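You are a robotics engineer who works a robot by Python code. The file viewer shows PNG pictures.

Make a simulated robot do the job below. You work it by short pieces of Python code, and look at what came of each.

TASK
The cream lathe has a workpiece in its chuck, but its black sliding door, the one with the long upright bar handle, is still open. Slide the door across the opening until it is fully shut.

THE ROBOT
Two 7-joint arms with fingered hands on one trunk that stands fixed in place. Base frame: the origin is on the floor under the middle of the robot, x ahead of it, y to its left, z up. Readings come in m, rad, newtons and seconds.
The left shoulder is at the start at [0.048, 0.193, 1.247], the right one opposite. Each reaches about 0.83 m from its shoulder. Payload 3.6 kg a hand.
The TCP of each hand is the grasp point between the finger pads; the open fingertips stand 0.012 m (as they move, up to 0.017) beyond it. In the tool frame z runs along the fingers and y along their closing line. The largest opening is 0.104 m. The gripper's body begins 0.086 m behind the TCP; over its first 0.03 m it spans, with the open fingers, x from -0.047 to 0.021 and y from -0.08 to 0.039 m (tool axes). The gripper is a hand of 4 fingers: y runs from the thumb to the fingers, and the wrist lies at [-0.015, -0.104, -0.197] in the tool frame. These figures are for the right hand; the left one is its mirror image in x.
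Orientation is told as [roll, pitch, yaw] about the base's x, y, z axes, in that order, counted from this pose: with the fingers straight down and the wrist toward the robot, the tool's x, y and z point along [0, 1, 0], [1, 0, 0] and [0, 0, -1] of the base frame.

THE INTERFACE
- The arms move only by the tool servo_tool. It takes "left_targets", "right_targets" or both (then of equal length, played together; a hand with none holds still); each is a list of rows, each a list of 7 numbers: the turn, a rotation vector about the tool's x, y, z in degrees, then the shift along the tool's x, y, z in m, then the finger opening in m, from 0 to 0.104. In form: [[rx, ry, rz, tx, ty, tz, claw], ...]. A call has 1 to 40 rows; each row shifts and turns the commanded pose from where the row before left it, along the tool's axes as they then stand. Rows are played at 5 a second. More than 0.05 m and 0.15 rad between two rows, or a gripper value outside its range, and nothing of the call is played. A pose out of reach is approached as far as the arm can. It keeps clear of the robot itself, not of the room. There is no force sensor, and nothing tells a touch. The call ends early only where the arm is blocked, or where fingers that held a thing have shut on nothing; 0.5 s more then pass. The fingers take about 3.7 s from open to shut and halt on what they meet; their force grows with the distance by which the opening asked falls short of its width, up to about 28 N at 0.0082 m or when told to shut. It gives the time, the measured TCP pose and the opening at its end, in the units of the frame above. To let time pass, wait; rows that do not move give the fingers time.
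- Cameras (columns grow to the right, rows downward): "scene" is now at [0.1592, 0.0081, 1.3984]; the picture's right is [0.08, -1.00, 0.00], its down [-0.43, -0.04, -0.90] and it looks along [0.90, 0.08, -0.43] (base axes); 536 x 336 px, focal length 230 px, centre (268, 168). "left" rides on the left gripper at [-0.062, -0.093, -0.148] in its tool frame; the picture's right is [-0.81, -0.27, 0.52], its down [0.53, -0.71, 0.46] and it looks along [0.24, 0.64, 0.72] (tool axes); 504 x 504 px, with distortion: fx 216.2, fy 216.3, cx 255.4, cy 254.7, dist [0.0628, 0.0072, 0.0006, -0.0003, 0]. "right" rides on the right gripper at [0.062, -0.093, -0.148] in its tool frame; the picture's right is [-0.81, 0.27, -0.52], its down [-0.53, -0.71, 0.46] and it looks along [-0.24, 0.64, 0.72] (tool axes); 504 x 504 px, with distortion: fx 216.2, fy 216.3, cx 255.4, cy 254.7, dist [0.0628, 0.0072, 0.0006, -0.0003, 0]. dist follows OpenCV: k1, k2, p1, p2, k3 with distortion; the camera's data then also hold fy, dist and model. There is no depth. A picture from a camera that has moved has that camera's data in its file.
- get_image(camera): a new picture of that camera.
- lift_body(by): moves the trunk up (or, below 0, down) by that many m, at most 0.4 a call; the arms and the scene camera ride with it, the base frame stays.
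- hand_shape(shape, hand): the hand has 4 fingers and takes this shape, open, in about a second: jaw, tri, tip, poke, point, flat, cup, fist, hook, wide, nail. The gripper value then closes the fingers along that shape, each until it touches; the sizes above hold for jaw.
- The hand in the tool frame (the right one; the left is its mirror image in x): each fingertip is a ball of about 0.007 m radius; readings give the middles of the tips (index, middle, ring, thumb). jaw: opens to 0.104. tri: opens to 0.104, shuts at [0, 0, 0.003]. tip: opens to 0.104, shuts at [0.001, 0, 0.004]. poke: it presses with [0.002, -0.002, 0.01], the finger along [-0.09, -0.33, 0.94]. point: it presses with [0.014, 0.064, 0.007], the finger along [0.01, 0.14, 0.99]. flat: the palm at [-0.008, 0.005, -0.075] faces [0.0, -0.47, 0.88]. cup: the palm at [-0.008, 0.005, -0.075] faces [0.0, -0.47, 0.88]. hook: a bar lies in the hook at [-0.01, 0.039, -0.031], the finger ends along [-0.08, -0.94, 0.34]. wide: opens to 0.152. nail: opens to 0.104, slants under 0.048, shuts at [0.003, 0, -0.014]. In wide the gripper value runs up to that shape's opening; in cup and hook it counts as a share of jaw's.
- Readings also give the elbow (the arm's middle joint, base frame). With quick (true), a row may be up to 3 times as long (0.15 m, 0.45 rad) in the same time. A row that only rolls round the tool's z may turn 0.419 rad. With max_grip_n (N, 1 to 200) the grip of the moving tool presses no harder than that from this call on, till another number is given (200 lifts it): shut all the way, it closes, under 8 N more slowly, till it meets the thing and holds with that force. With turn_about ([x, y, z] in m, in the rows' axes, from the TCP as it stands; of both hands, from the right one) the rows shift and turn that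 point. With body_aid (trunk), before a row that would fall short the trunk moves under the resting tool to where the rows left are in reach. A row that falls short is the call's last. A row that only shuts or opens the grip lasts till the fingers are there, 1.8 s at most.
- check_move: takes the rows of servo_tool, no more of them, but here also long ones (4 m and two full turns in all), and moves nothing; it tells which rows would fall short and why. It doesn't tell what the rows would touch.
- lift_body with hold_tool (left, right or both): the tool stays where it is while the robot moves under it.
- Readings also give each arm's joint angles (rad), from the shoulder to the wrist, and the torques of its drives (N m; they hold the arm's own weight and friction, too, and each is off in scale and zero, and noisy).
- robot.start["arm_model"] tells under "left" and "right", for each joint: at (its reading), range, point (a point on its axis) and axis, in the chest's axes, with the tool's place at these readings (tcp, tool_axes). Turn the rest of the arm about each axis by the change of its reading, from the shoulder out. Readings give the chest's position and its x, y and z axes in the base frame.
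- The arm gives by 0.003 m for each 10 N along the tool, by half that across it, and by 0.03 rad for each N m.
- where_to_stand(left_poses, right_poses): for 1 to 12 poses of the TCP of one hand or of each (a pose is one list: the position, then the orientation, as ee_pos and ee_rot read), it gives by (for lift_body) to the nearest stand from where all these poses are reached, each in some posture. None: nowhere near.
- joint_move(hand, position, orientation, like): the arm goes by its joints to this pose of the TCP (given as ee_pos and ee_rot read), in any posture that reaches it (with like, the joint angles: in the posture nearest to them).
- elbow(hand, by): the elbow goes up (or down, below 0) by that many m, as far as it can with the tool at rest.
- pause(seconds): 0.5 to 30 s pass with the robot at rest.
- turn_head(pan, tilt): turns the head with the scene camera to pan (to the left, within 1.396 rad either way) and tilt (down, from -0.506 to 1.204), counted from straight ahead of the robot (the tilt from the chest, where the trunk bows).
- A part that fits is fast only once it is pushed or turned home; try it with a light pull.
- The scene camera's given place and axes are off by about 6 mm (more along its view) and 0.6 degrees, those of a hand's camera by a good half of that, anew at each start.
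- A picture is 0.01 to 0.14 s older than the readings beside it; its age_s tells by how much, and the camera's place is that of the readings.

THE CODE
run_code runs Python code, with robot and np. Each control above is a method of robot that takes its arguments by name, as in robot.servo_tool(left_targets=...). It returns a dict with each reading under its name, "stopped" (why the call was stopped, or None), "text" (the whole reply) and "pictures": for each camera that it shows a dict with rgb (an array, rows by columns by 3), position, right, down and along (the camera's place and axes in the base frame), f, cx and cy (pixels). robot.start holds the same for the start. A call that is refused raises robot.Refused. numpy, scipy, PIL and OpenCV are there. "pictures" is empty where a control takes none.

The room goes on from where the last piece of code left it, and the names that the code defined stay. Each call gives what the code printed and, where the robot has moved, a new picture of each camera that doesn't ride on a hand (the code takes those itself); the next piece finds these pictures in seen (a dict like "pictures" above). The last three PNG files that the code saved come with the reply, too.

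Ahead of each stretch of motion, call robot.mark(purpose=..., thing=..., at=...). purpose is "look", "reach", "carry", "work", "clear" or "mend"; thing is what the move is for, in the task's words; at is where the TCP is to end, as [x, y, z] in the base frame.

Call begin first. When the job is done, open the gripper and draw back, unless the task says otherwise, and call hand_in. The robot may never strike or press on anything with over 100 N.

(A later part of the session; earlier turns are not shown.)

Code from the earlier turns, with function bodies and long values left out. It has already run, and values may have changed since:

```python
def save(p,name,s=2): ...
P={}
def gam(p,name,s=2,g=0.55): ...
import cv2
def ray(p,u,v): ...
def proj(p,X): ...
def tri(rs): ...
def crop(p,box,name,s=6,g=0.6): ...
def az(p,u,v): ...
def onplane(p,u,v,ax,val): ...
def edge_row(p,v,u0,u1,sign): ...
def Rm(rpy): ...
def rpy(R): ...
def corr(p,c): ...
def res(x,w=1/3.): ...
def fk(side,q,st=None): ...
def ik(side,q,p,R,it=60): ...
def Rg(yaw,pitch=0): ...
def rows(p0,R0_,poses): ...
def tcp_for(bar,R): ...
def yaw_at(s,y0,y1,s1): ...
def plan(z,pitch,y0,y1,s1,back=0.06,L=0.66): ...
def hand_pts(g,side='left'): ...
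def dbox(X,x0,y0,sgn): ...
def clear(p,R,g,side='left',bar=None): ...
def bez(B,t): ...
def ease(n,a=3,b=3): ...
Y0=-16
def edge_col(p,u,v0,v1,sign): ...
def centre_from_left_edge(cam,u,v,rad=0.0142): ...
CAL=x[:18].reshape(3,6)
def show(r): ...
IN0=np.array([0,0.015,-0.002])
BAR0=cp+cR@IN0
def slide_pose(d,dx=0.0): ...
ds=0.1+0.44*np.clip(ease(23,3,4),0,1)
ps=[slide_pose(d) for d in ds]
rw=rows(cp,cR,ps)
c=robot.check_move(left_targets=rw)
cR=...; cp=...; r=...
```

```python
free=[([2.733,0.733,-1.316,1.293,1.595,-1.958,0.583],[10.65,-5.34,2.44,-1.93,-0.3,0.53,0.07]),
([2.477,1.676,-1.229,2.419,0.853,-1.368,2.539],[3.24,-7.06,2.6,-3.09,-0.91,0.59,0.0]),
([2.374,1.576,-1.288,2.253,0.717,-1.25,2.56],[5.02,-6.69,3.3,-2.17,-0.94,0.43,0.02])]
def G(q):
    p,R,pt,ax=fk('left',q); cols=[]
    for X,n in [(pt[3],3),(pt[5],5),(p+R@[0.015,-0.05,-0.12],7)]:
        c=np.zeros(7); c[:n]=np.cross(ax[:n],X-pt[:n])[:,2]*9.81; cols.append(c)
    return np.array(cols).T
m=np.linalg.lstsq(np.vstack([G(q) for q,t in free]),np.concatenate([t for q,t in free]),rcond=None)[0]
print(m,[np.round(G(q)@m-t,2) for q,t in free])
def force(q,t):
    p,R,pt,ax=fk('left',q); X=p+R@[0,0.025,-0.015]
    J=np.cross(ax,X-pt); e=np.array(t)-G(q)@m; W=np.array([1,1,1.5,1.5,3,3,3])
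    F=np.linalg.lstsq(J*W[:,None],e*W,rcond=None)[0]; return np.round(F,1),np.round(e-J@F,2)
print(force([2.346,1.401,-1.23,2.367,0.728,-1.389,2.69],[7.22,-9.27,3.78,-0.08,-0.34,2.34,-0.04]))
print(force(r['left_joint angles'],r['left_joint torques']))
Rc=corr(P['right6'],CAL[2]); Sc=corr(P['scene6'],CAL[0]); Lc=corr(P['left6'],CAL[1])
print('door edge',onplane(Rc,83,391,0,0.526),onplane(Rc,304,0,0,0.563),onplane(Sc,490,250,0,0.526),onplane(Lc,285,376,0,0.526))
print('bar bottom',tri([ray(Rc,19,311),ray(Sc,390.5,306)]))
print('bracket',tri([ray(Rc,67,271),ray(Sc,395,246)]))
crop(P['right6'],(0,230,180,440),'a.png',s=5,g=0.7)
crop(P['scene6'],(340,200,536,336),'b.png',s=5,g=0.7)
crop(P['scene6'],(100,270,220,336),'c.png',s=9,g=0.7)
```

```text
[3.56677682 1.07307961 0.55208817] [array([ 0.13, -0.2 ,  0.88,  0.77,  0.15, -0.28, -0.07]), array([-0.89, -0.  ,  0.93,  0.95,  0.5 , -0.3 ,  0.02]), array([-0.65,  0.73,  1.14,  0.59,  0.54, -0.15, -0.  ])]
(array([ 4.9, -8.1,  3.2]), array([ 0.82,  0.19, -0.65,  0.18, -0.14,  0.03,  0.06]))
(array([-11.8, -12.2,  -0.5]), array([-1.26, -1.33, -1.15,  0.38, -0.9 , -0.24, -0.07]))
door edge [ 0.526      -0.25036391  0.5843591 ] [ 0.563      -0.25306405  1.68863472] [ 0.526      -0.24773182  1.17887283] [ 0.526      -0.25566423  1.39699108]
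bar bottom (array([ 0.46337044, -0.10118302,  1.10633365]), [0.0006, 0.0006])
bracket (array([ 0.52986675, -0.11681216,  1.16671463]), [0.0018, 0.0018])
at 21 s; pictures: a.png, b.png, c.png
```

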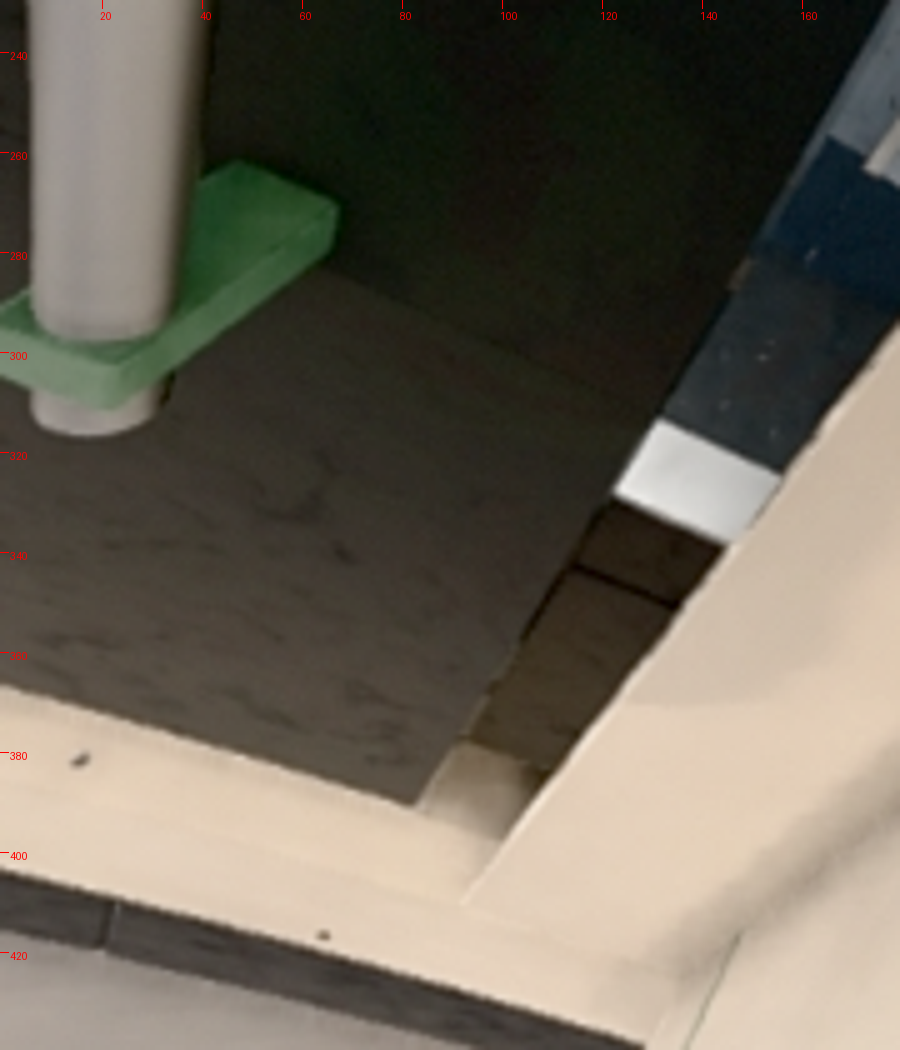

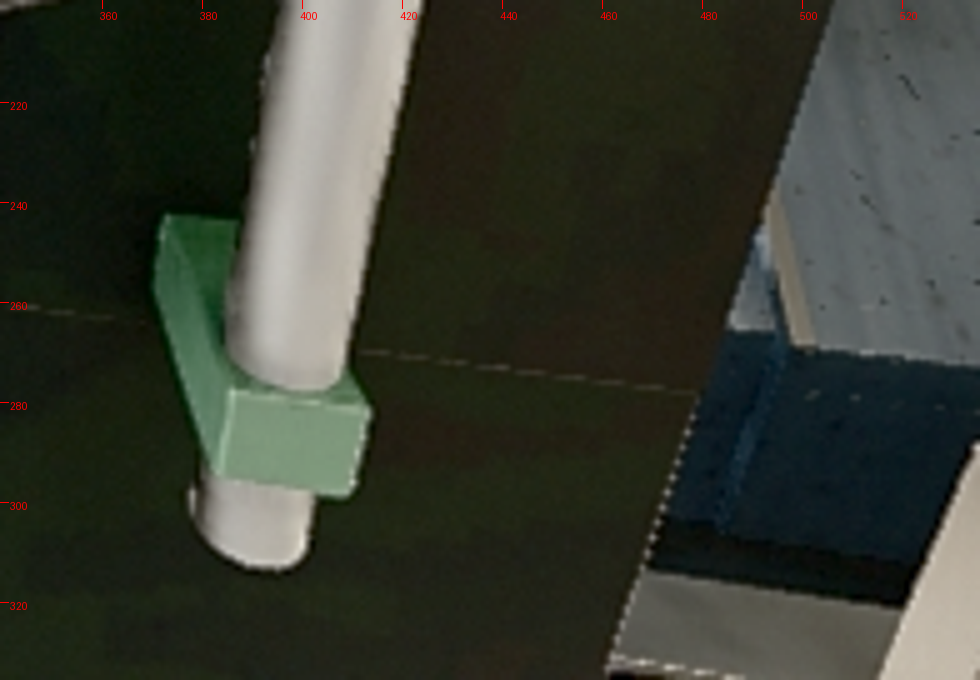

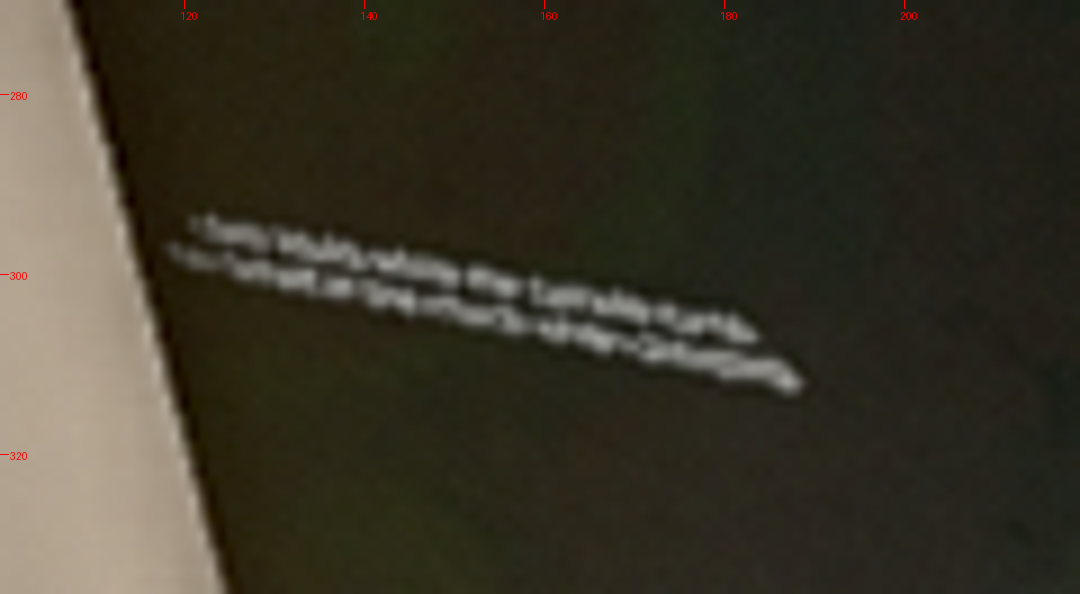

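```python
def measure(tag):
    for cam in ('scene','left','right'):
        P[cam+tag]=robot.get_image(camera=cam)['pictures'][cam]; gam(P[cam+tag],cam+'.png',g=0.65)
    out=[]
    for cam,g in (('right',2),('scene',0)):
        p=P[cam+tag]; a=p['rgb'].astype(int)
        mk=((a[...,1]-a[...,0]>14)&(a[...,1]-a[...,2]>10)&(a[...,1]>30)).astype(np.uint8)
        n,lab,st,ce=cv2.connectedComponentsWithStats(mk); i=1+np.argmax(st[1:,4])
        out.append((cam,np.round(ce[i],2),int(st[i,4]),np.round(onplane(corr(p,CAL[g]),*ce[i],2,1.155),4)))
    for o_ in out: print(o_)
measure('6')
base=cp.copy()
ps=[(base+[0.003*min(1,d/0.04),-d,0],cR,0.0) for d in (0.005,0.015,0.027,0.038,0.047,0.054,0.060,0.065,0.069,0.072)]
robot.mark(purpose="work", thing="black sliding door, slid shut by its bar handle", at=ps[-1][0].tolist())
r=robot.servo_tool(left_targets=rows(cp,cR,ps)); show(r)
if r['stopped'] is None: cp,cR=ps[-1][:2]
else: print(r['text'])
print(cp,force(r['left_joint angles'],r['left_joint torques']))
measure('7')
```

```text
('right', array([ 36.93, 287.1 ]), 1129, array([ 0.4884, -0.1034,  1.155 ]))
('scene', array([388.88, 275.17]), 1085, array([ 0.4696, -0.0943,  1.155 ]))
{'stopped': None, 't': 23.3, 'left_ee_pos': [0.4747, -0.2108, 1.4443], 'left_ee_rot': [-1.576, 0.005, 0.704], 'left_grip_width': 0.0199, 'left_shape': 'jaw', 'left_fingertips': [[-0.0062, 0.0301, 0.0019], [0.0101, 0.0233, 0.0023], [0.027, 0.029, 0.0003], [-0.0029, 0.0183, -0.008]], 'left_joint angles': [2.327, -0.054, -1.314, 1.751, 0.433, -1.667, 3.009], 'left_joint torques': [14.78, -7.97, 4.91, 2.81, -0.64, 2.82, -0.38], 'left_elbow': [0.3286, 0.1467, 1.3737], "left joints allow a turn about the tool's z of": [3.491, -0.698]}
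[ 0.46472088 -0.21853393  1.445     ] (array([ -8.2, -12.4,  -1. ]), array([-0.24, -1.77, -1.34, -0.03, -0.72, -0.34, -0.18]))
('right', array([ 77.45, 306.67]), 710, array([ 0.4813, -0.173 ,  1.155 ]))
('scene', array([439.44, 280.34]), 1519, array([ 0.4738, -0.1625,  1.155 ]))
at 23 s; pictures: scene, scene.png, left.png, right.png
```

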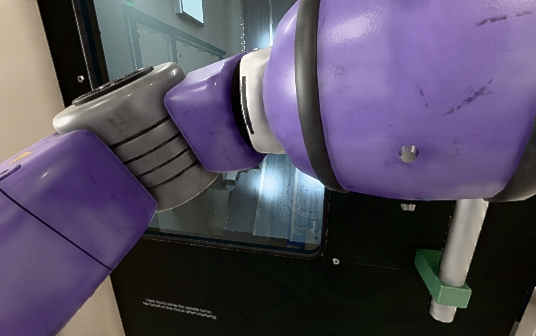

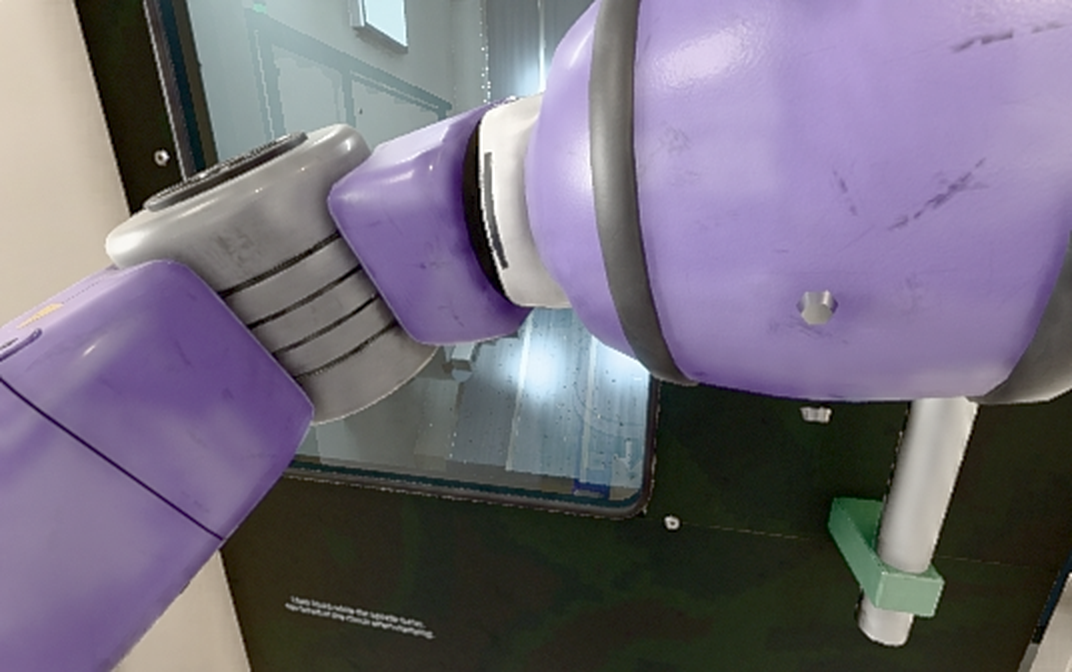

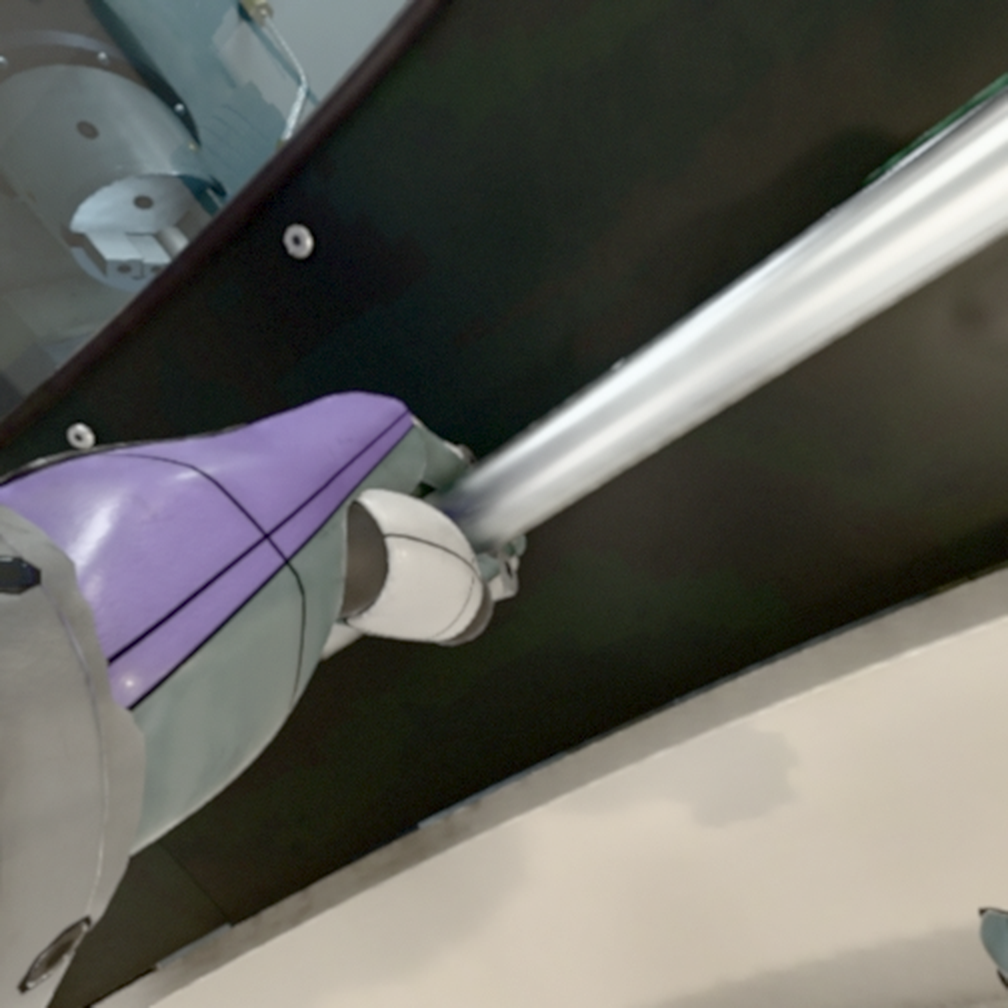

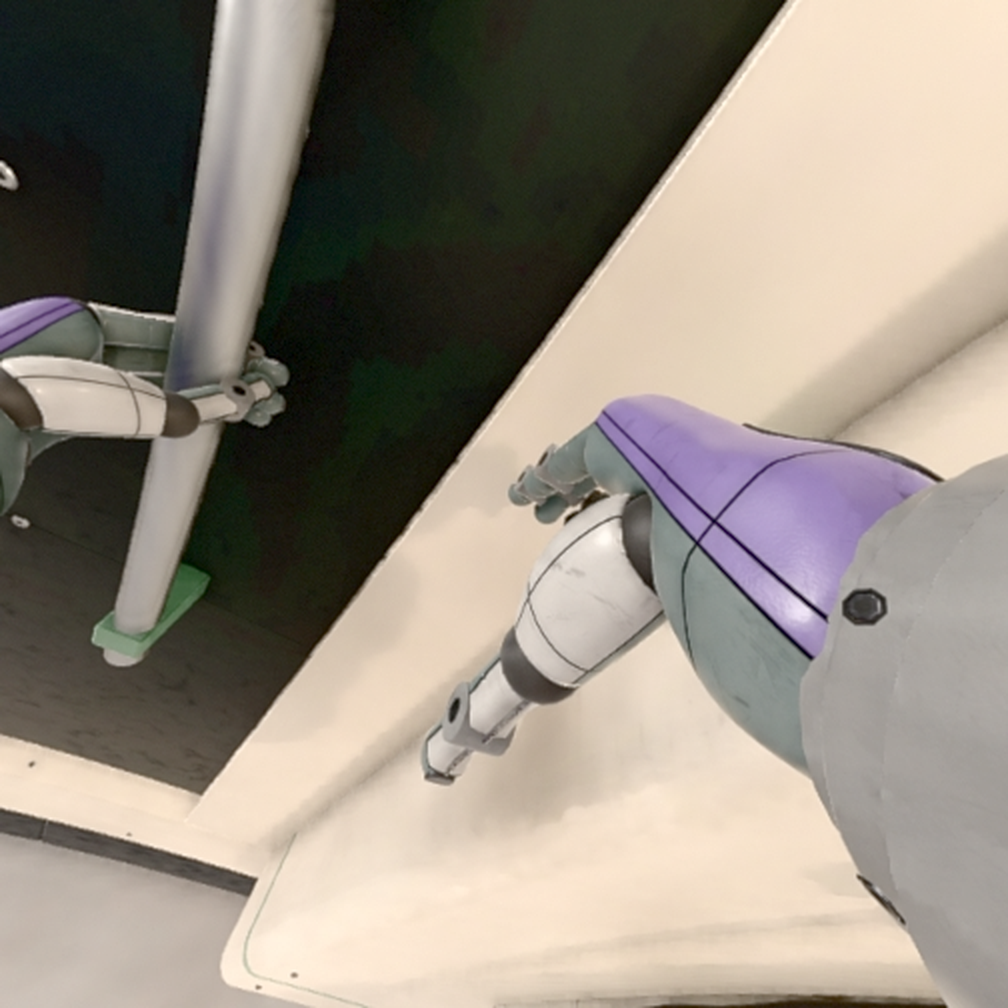

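```python
def door_y():
    ys=[]
    p=robot.get_image(camera='right')['pictures']['right']; a=p['rgb'].astype(int)
    mk=((a[...,1]-a[...,0]>14)&(a[...,1]-a[...,2]>10)&(a[...,1]>30)).astype(np.uint8); mk[:265]=0
    n,lab,st,ce=cv2.connectedComponentsWithStats(mk); i=1+np.argmax(st[1:,4])
    c=corr(p,CAL[2]); yb=onplane(c,*ce[i],2,1.155)[1]
    for v in (20,50,80,110):
        row=a[v,40:300].mean(1); u=40+int(np.argmax(np.convolve(row>70,np.ones(20),'valid')>=20))
        ys.append(onplane(c,edge_row(p,v,u-6,u+6,1),v,0,0.457)[1])
    return round(float(yb),4),round(float(np.median(ys)),4)
print(door_y())
print(robot.check_move(left_targets=rows(cp,cR,[(cp+[0,-d,0],cR,0.0) for d in np.arange(0.01,0.09,0.01)]))['text'])
def push(L,n):
    global cp,r
    ps=[(cp+[0,-L*(i+1)/n,0],cR,0.0) for i in range(n)]
    rw=rows(cp,cR,ps)
    c=robot.check_move(left_targets=rw)
    if not c['text'].startswith('every'): print(c['text']); return None
    y0=door_y(); robot.mark(purpose="work", thing="black sliding door, pushed home to its stop", at=ps[-1][0].tolist())
    r=robot.servo_tool(left_targets=rw)
    if r['stopped'] is None: cp=ps[-1][0]
    else: print(r['text'])
    y1=door_y(); F=force(r['left_joint angles'],r['left_joint torques'])[0]
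    print('door',y0,y1,'cmd',np.round(cp,4),'at',r['left_ee_pos'],'F',F,r['left_joint angles'],r['left_grip_width'])
    return y0[1]-y1[1],F
print(push(0.014,4))
measure('8')
```

```text
(-0.173, -0.1574)
every row is in reach
left fingertips at the last pose, as now bent (base frame): [[0.49, -0.282, 1.451], [0.485, -0.286, 1.434], [0.488, -0.281, 1.418], [0.475, -0.282, 1.448]]
door (-0.1731, -0.1574) (-0.1869, -0.1716) cmd [ 0.4647 -0.2325  1.445 ] at [0.4746, -0.2241, 1.4453] F [ -8.8 -12.4  -1. ] [2.328, -0.101, -1.314, 1.698, 0.421, -1.662, 3.005] 0.0199
(0.01419999999999999, array([ -8.8, -12.4,  -1. ]))
('right', array([ 84.8, 311. ]), 616, array([ 0.4796, -0.1872,  1.155 ]))
('scene', array([450.4 , 281.33]), 1617, array([ 0.4749, -0.1763,  1.155 ]))
at 25 s; pictures: scene, scene.png, left.png, right.png
```

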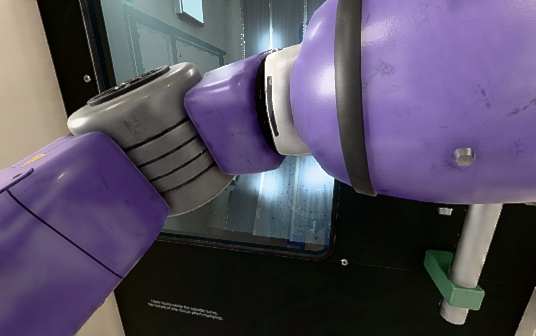

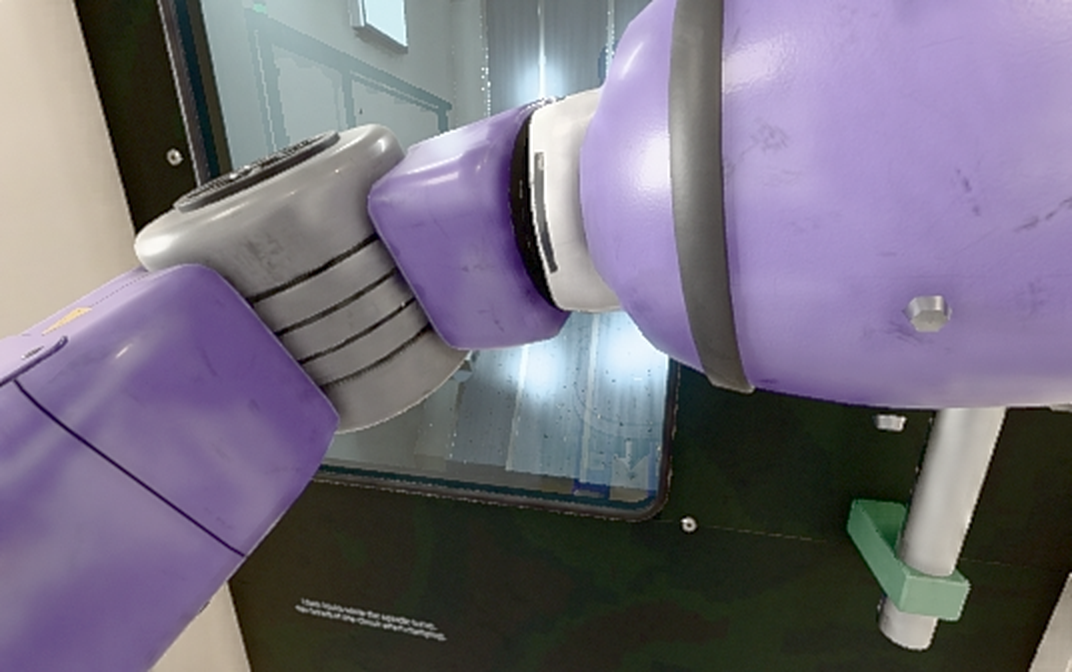

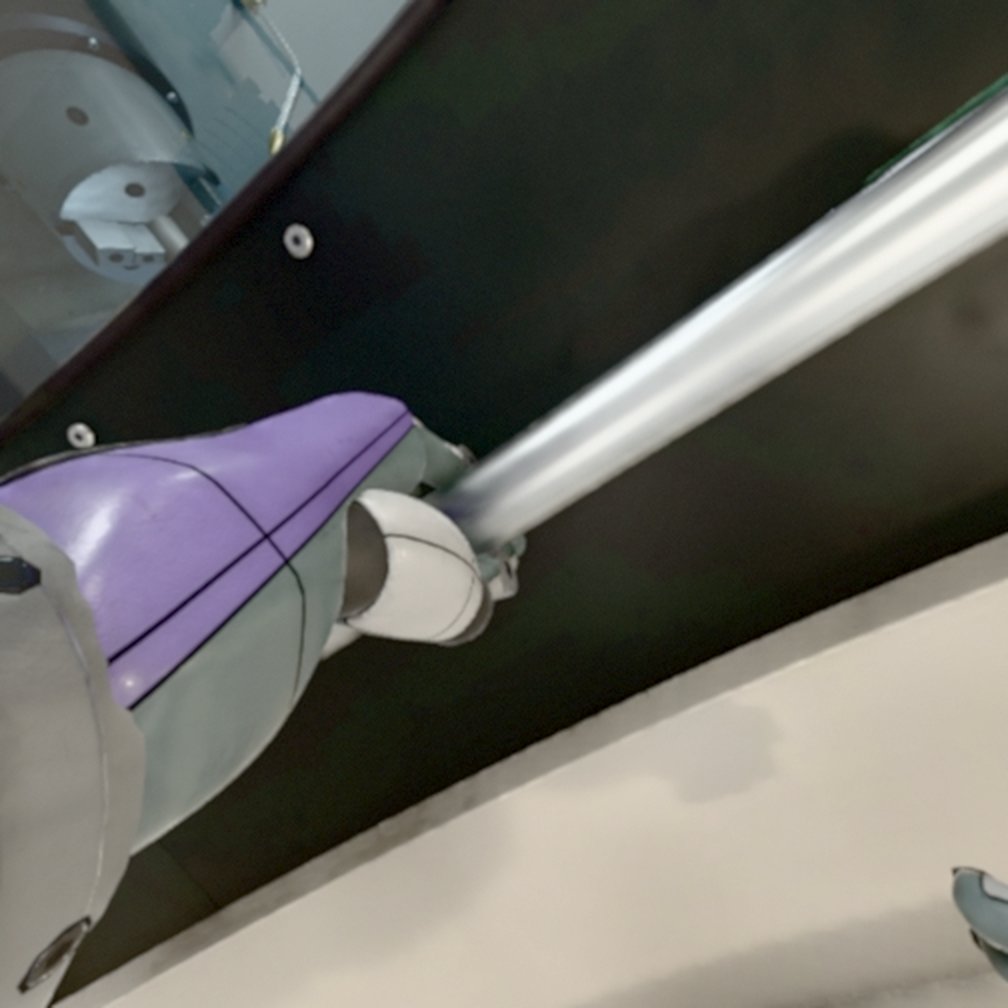

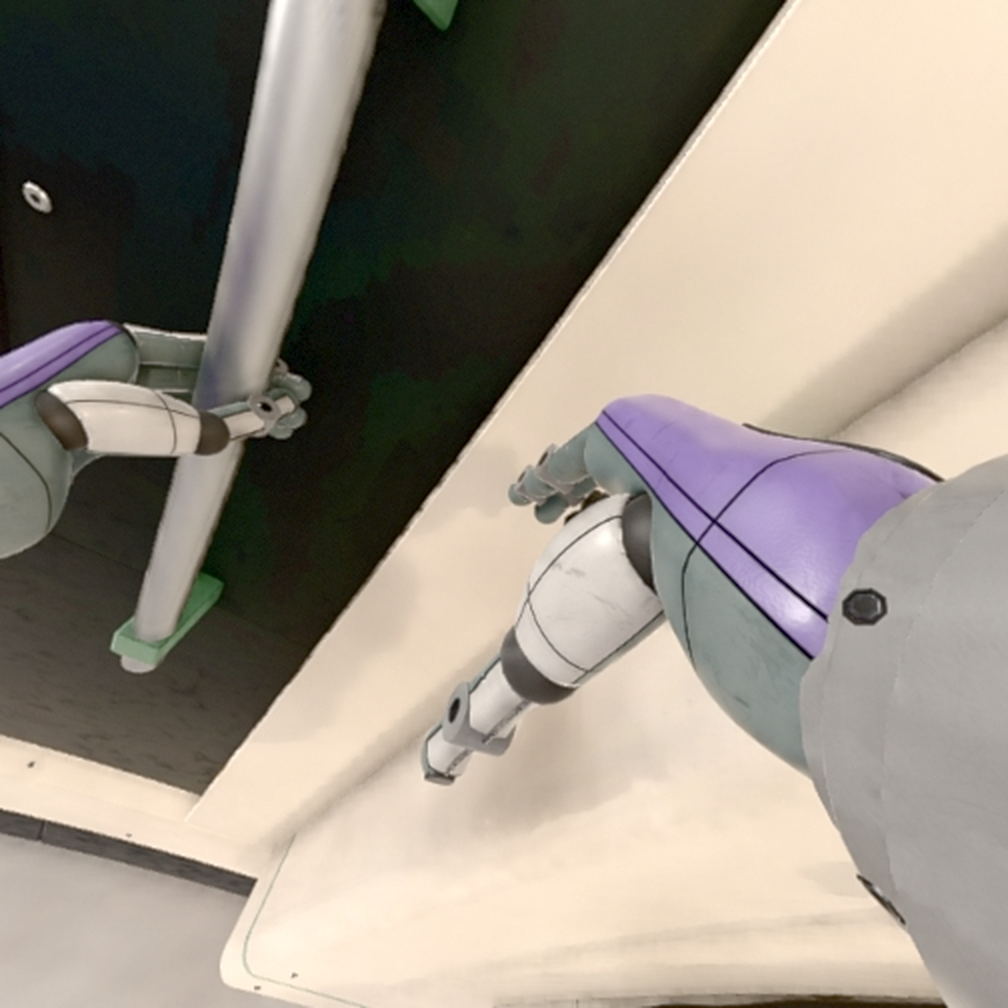

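```python
for k in range(2):
    o_=push(0.015,4)
    if o_ is None or o_[0]<0.012 or o_[1][1]<-18 or r['stopped']: break
show(r)
measure('9')
```

```text
door (-0.187, -0.1716) (-0.2028, -0.1873) cmd [ 0.4647 -0.2475  1.445 ] at [0.4742, -0.2395, 1.445] F [ -8.9 -12.3  -0.3] [2.328, -0.148, -1.314, 1.641, 0.41, -1.651, 3.002] 0.0199
door (-0.2027, -0.1873) (-0.2116, -0.2014) cmd [ 0.4647 -0.2625  1.445 ] at [0.4744, -0.2538, 1.4452] F [ -8.3 -12.4  -0.4] [2.342, -0.192, -1.33, 1.58, 0.414, -1.632, 3.014] 0.0199
{'stopped': None, 't': 27.0, 'left_ee_pos': [0.4744, -0.2538, 1.4452], 'left_ee_rot': [-1.578, 0.009, 0.704], 'left_grip_width': 0.0199, 'left_shape': 'jaw', 'left_fingertips': [[-0.0062, 0.0301, 0.0019], [0.0101, 0.0233, 0.0023], [0.0279, 0.0288, 0.0001], [-0.0011, 0.0193, -0.0076]], 'left_joint angles': [2.342, -0.192, -1.33, 1.58, 0.414, -1.632, 3.014], 'left_joint torques': [14.93, -7.1, 4.79, 3.05, -0.81, 2.89, -0.43], 'left_elbow': [0.3148, 0.1049, 1.3788], "left joints allow a turn about the tool's z of": [3.491, -0.524]}
('right', array([242.91,  14.72]), 1397, array([-10.6315,  -2.9819,   1.155 ]))
('scene', array([473.91, 284.14]), 1879, array([ 0.4759, -0.206 ,  1.155 ]))
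at 27 s; pictures: scene, scene.png, left.png, right.png
```

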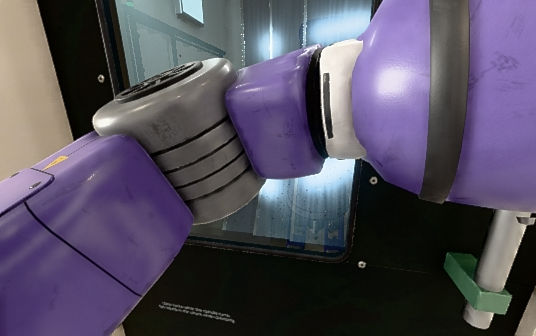

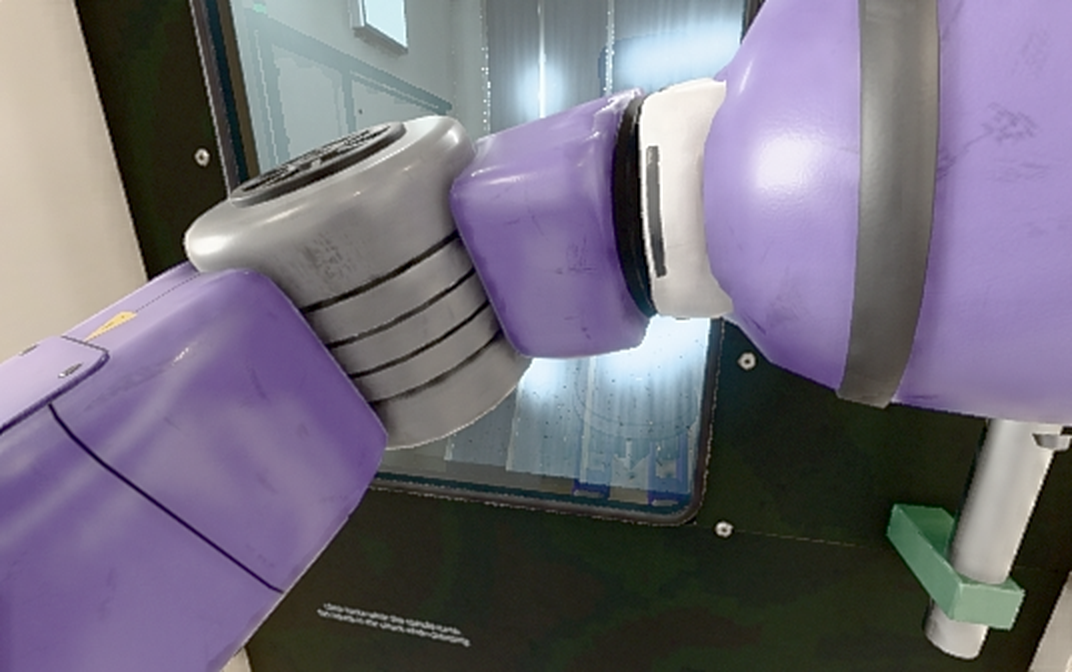

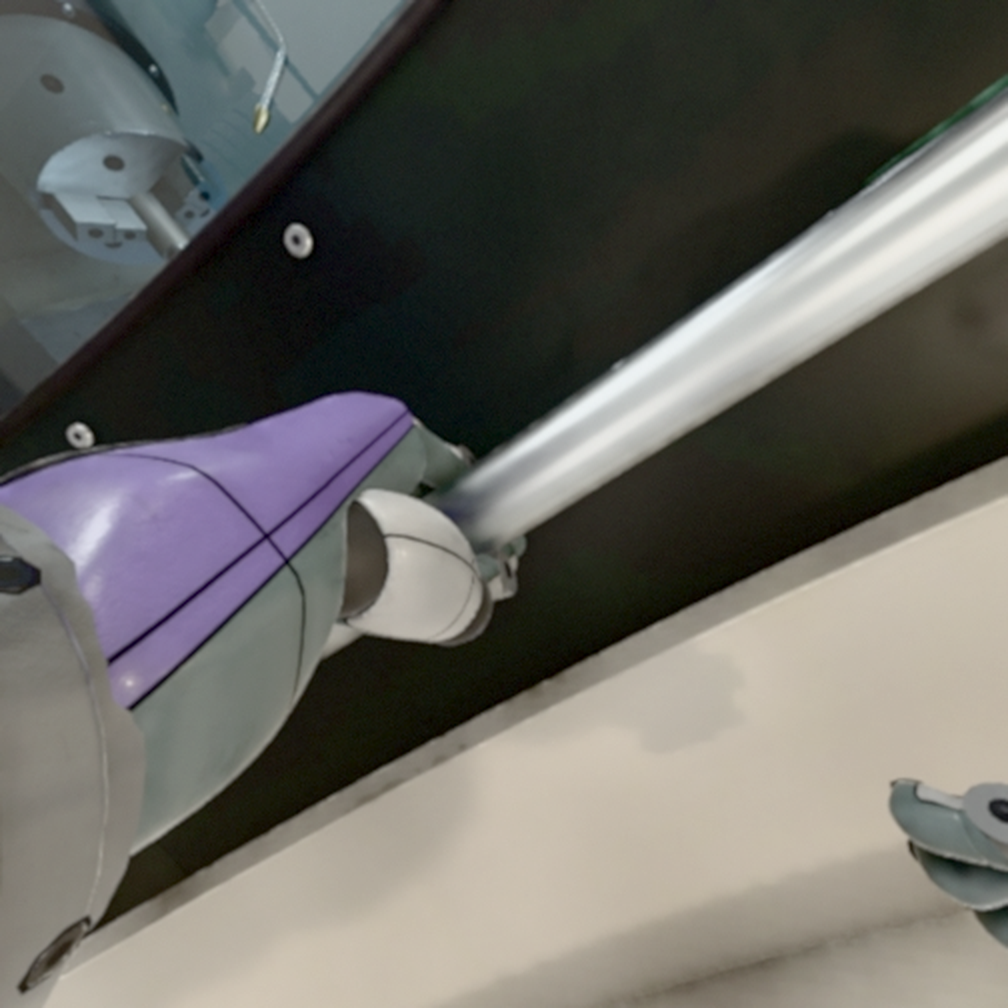

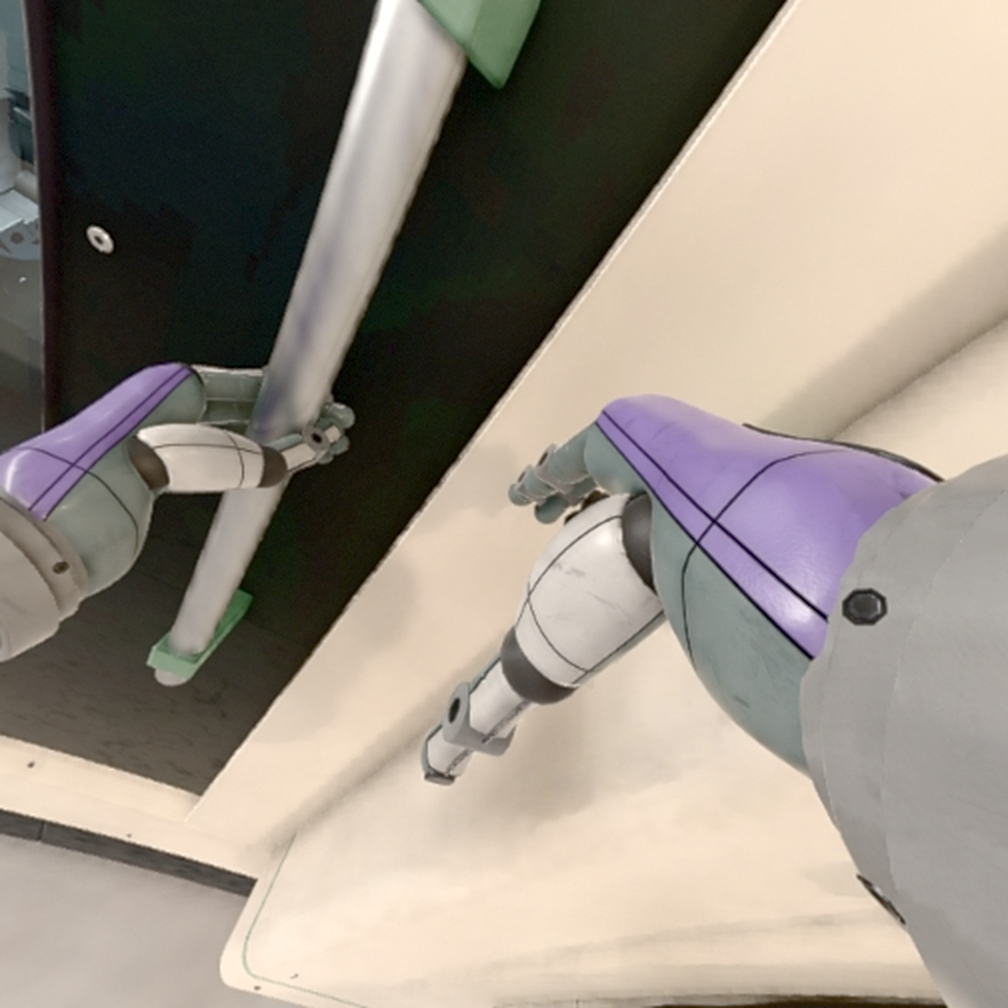

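```python
def door_y():
    p=robot.get_image(camera='scene')['pictures']['scene']; a=p['rgb'].astype(float).mean(2)
    mk=(a>90).astype(np.uint8); n,lab,st,ce=cv2.connectedComponentsWithStats(mk)
    c=corr(p,CAL[0]); ysc=[onplane(c,*ce[i],0,0.526)[1] for i in range(1,n) if 15<st[i,4]<110 and 355<ce[i][0]<440 and 258<ce[i][1]<278]
    p=robot.get_image(camera='right')['pictures']['right']; a=p['rgb'].astype(int); c=corr(p,CAL[2]); ys=[]
    for v in (70,90,110,130):
        row=a[v,80:330].mean(1); u=80+int(np.argmax(np.convolve(row>70,np.ones(20),'valid')>=20))
        ys.append(onplane(c,edge_row(p,v,u-6,u+6,1),v,0,0.457)[1])
    return round(float(ysc[0]),4) if ysc else None,round(float(np.median(ys)),4)
print(door_y())
print(robot.check_move(left_targets=rows(cp,cR,[(cp+[0,-d,0],cR,0.0) for d in np.arange(0.01,0.1,0.01)]))['text'])
for k in range(2):
    o_=push(0.016,4)
    if o_ is None or o_[0]<0.012 or o_[1][1]<-18 or r['stopped']: break
show(r)
measure('10')
```

```text
(-0.0696, -0.2012)
left hand would fall short: row 5, 6, 7, 8, 9 (row 5: the arm would meet the robot's body; short by 0.005 m and 0.0 rad; no clear posture reaches the last pose from here; it does with the tool turned by [0.0, 0.0, -0.262] rad about the base axes; with body_aid the robot looks for a place from which the rows are in reach)
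left fingertips at the last pose, as now bent (base frame): [[0.491, -0.336, 1.451], [0.486, -0.34, 1.434], [0.489, -0.335, 1.417], [0.476, -0.335, 1.447]]
door (-0.0696, -0.2012) (-0.0862, -0.2177) cmd [ 0.4647 -0.2785  1.445 ] at [0.4739, -0.2716, 1.4449] F [ -7.3 -12.4   0.1] [2.344, -0.244, -1.33, 1.511, 0.403, -1.614, 3.005] 0.0198
door (-0.0862, -0.2177) (-0.1019, -0.2341) cmd [ 0.4647 -0.2945  1.445 ] at [0.4757, -0.288, 1.4442] F [ -8.8 -12.7  -0.3] [2.346, -0.298, -1.328, 1.436, 0.391, -1.595, 2.998] 0.0198
{'stopped': None, 't': 29.5, 'left_ee_pos': [0.4757, -0.288, 1.4442], 'left_ee_rot': [-1.575, 0.011, 0.703], 'left_grip_width': 0.0198, 'left_shape': 'jaw', 'left_fingertips': [[-0.0058, 0.0293, 0.003], [0.0101, 0.0233, 0.0023], [0.0279, 0.0288, 0.0001], [-0.0028, 0.019, -0.0081]], 'left_joint angles': [2.346, -0.298, -1.328, 1.436, 0.391, -1.595, 2.998], 'left_joint torques': [14.55, -7.03, 4.69, 3.45, -0.81, 2.99, -0.47], 'left_elbow': [0.3083, 0.0715, 1.3723], "left joints allow a turn about the tool's z of": [3.491, -0.175]}
('right', array([265.89,  24.47]), 3045, array([-6.7329, -1.5232,  1.155 ]))
('scene', array([499.11, 286.51]), 2034, array([ 0.478 , -0.2372,  1.155 ]))
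at 29 s; pictures: scene, scene.png, left.png, right.png
```

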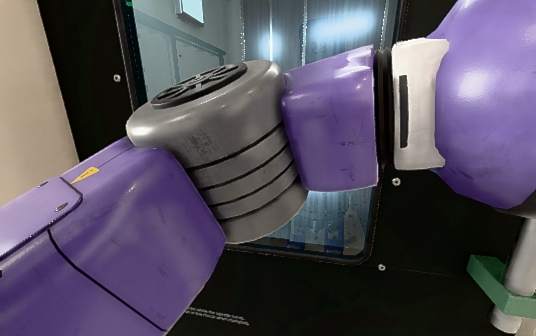

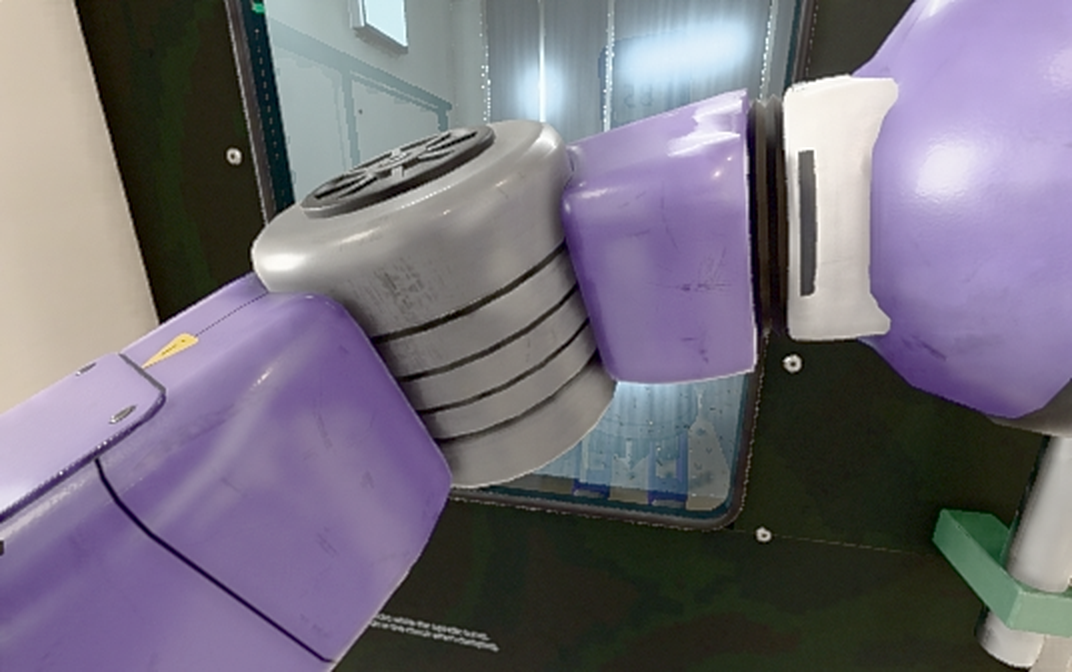

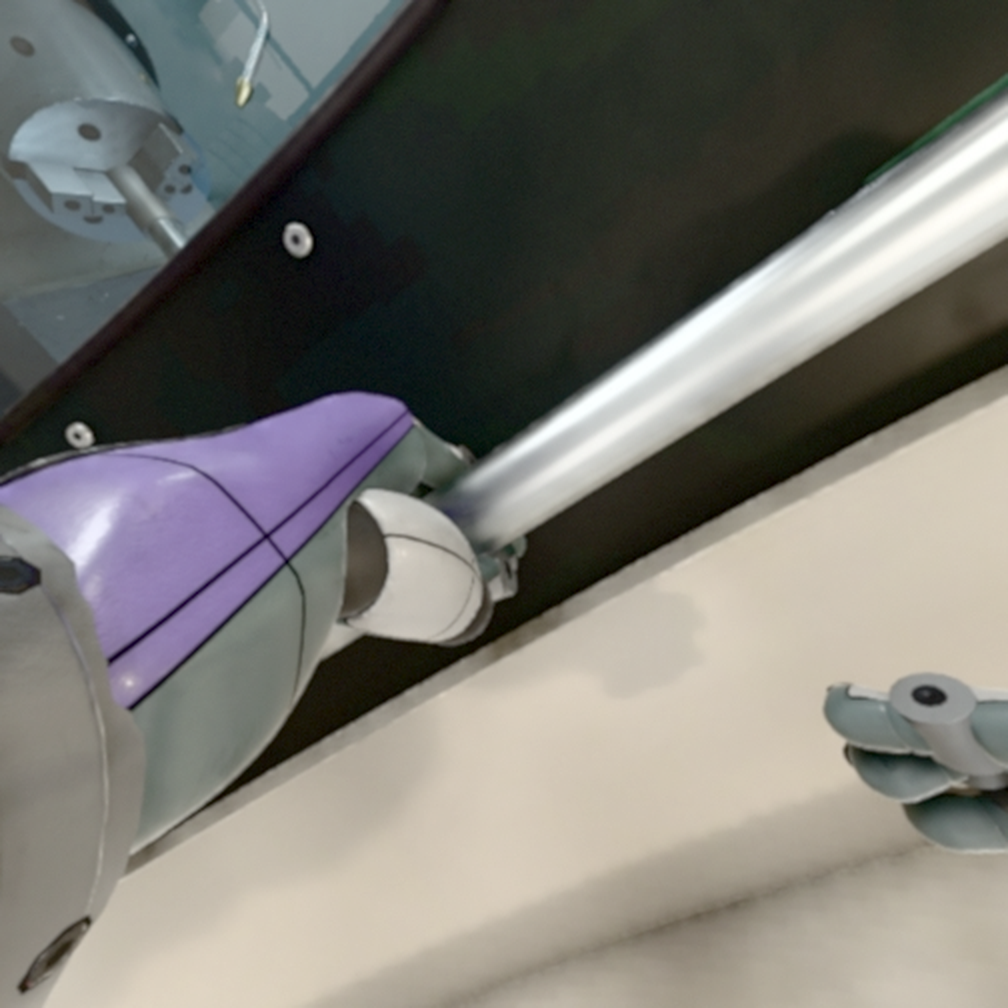

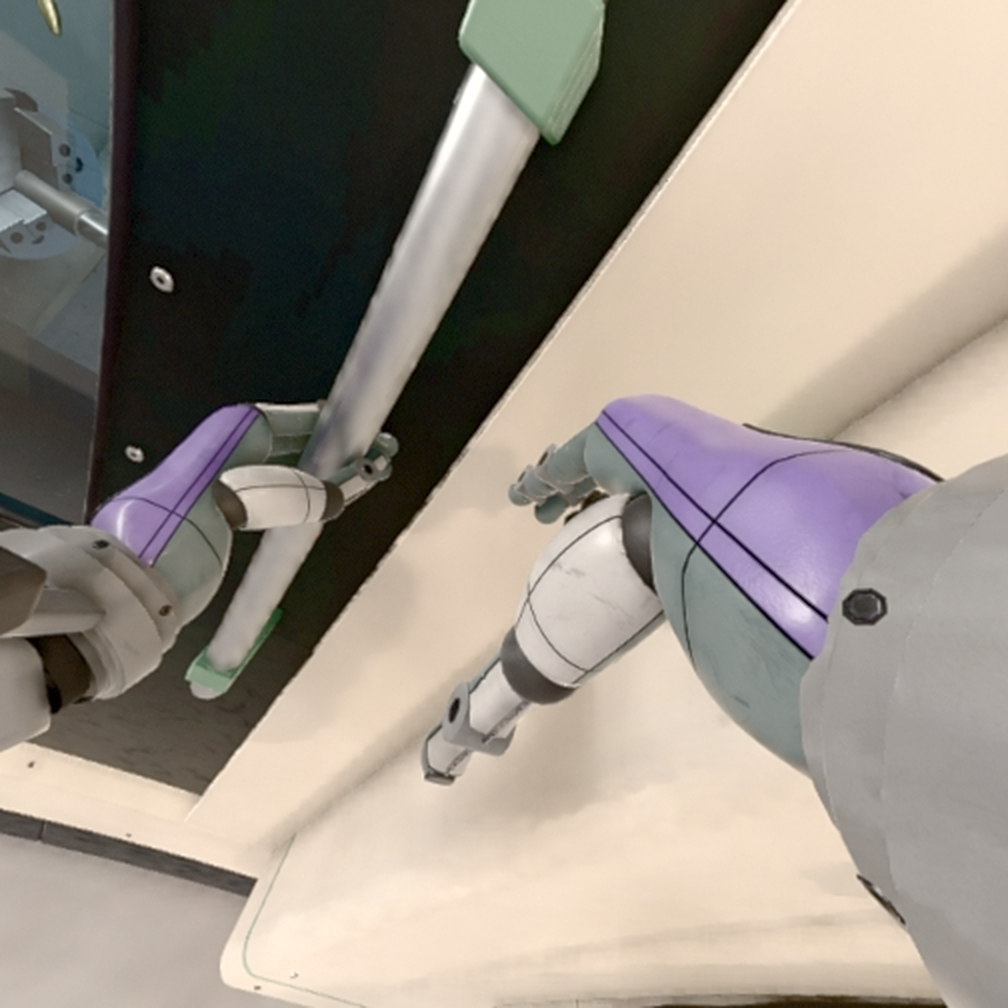

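```python
PIV=np.array([0,0.019,-0.038]); b0=cp+cR@PIV
ps=[]
for t in np.clip(ease(6,1,1),0,1):
    R=Rg(-50-25*t); ps.append((b0+[0,-0.016*t,0]-R@PIV,R,0.0))
ext=[(ps[-1][0]+[0,-d,0],ps[-1][1],0.0) for d in (0.01,0.02,0.03,0.04,0.05)]
c=robot.check_move(left_targets=rows(cp,cR,ps+ext)); print(c['text'])
c=robot.check_move(left_targets=rows(cp,cR,ps)); print(c['text'])
def tips(r): return np.round(np.array(r['left_ee_pos'])+np.array(r['left_fingertips'])@Rm(r['left_ee_rot']).T,3)
if c['text'].startswith('every'):
    y0=door_y()
    robot.mark(purpose="work", thing="black sliding door, pushed home to its stop", at=ps[-1][0].tolist())
    r=robot.servo_tool(left_targets=rows(cp,cR,ps)); show(r)
    if r['stopped'] is None: cp,cR=ps[-1][:2]
    print(y0,door_y(),cp,force(r['left_joint angles'],r['left_joint torques'])); print(tips(r))
    measure('11')
```

```text
every row is in reach
left fingertips at the last pose, as now bent (base frame): [[0.476, -0.357, 1.451], [0.471, -0.358, 1.434], [0.476, -0.355, 1.417], [0.464, -0.35, 1.448]]
every row is in reach
left fingertips at the last pose, as now bent (base frame): [[0.476, -0.307, 1.451], [0.471, -0.308, 1.434], [0.476, -0.305, 1.417], [0.464, -0.3, 1.448]]
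{'stopped': None, 't': 31.1, 'left_ee_pos': [0.4588, -0.3006, 1.4449], 'left_ee_rot': [-1.579, 0.011, 0.281], 'left_grip_width': 0.0196, 'left_shape': 'jaw', 'left_fingertips': [[-0.0047, 0.0279, 0.002], [0.0101, 0.0233, 0.0023], [0.0284, 0.0275, 0.0004], [-0.0028, 0.019, -0.0081]], 'left_joint angles': [2.344, -0.077, -1.377, 1.604, 0.499, -1.114, 3.007], 'left_joint torques': [15.45, -9.39, 5.92, 5.57, -0.72, 3.95, -0.59], 'left_elbow': [0.3275, 0.14, 1.3801], "left joints allow a turn about the tool's z of": [1.745, -1.047]}
(-0.102, -0.2341) (-0.1163, -0.2481) [ 0.44633233 -0.31083401  1.445     ] (array([-10.6, -15.3,  -1.2]), array([-0.35, -0.45, -1.23,  0.7 , -0.93, -0.19, -0.32]))
[[ 0.486 -0.295  1.449]
 [ 0.482 -0.296  1.435]
 [ 0.485 -0.294  1.416]
 [ 0.475 -0.288  1.447]]
('right', array([283.27,  33.33]), 3611, array([-5.2843, -0.9537,  1.155 ]))
('scene', array([506.94, 284.87]), 1809, array([ 0.4835, -0.2488,  1.155 ]))
at 31 s; pictures: scene, scene.png, left.png, right.png
```

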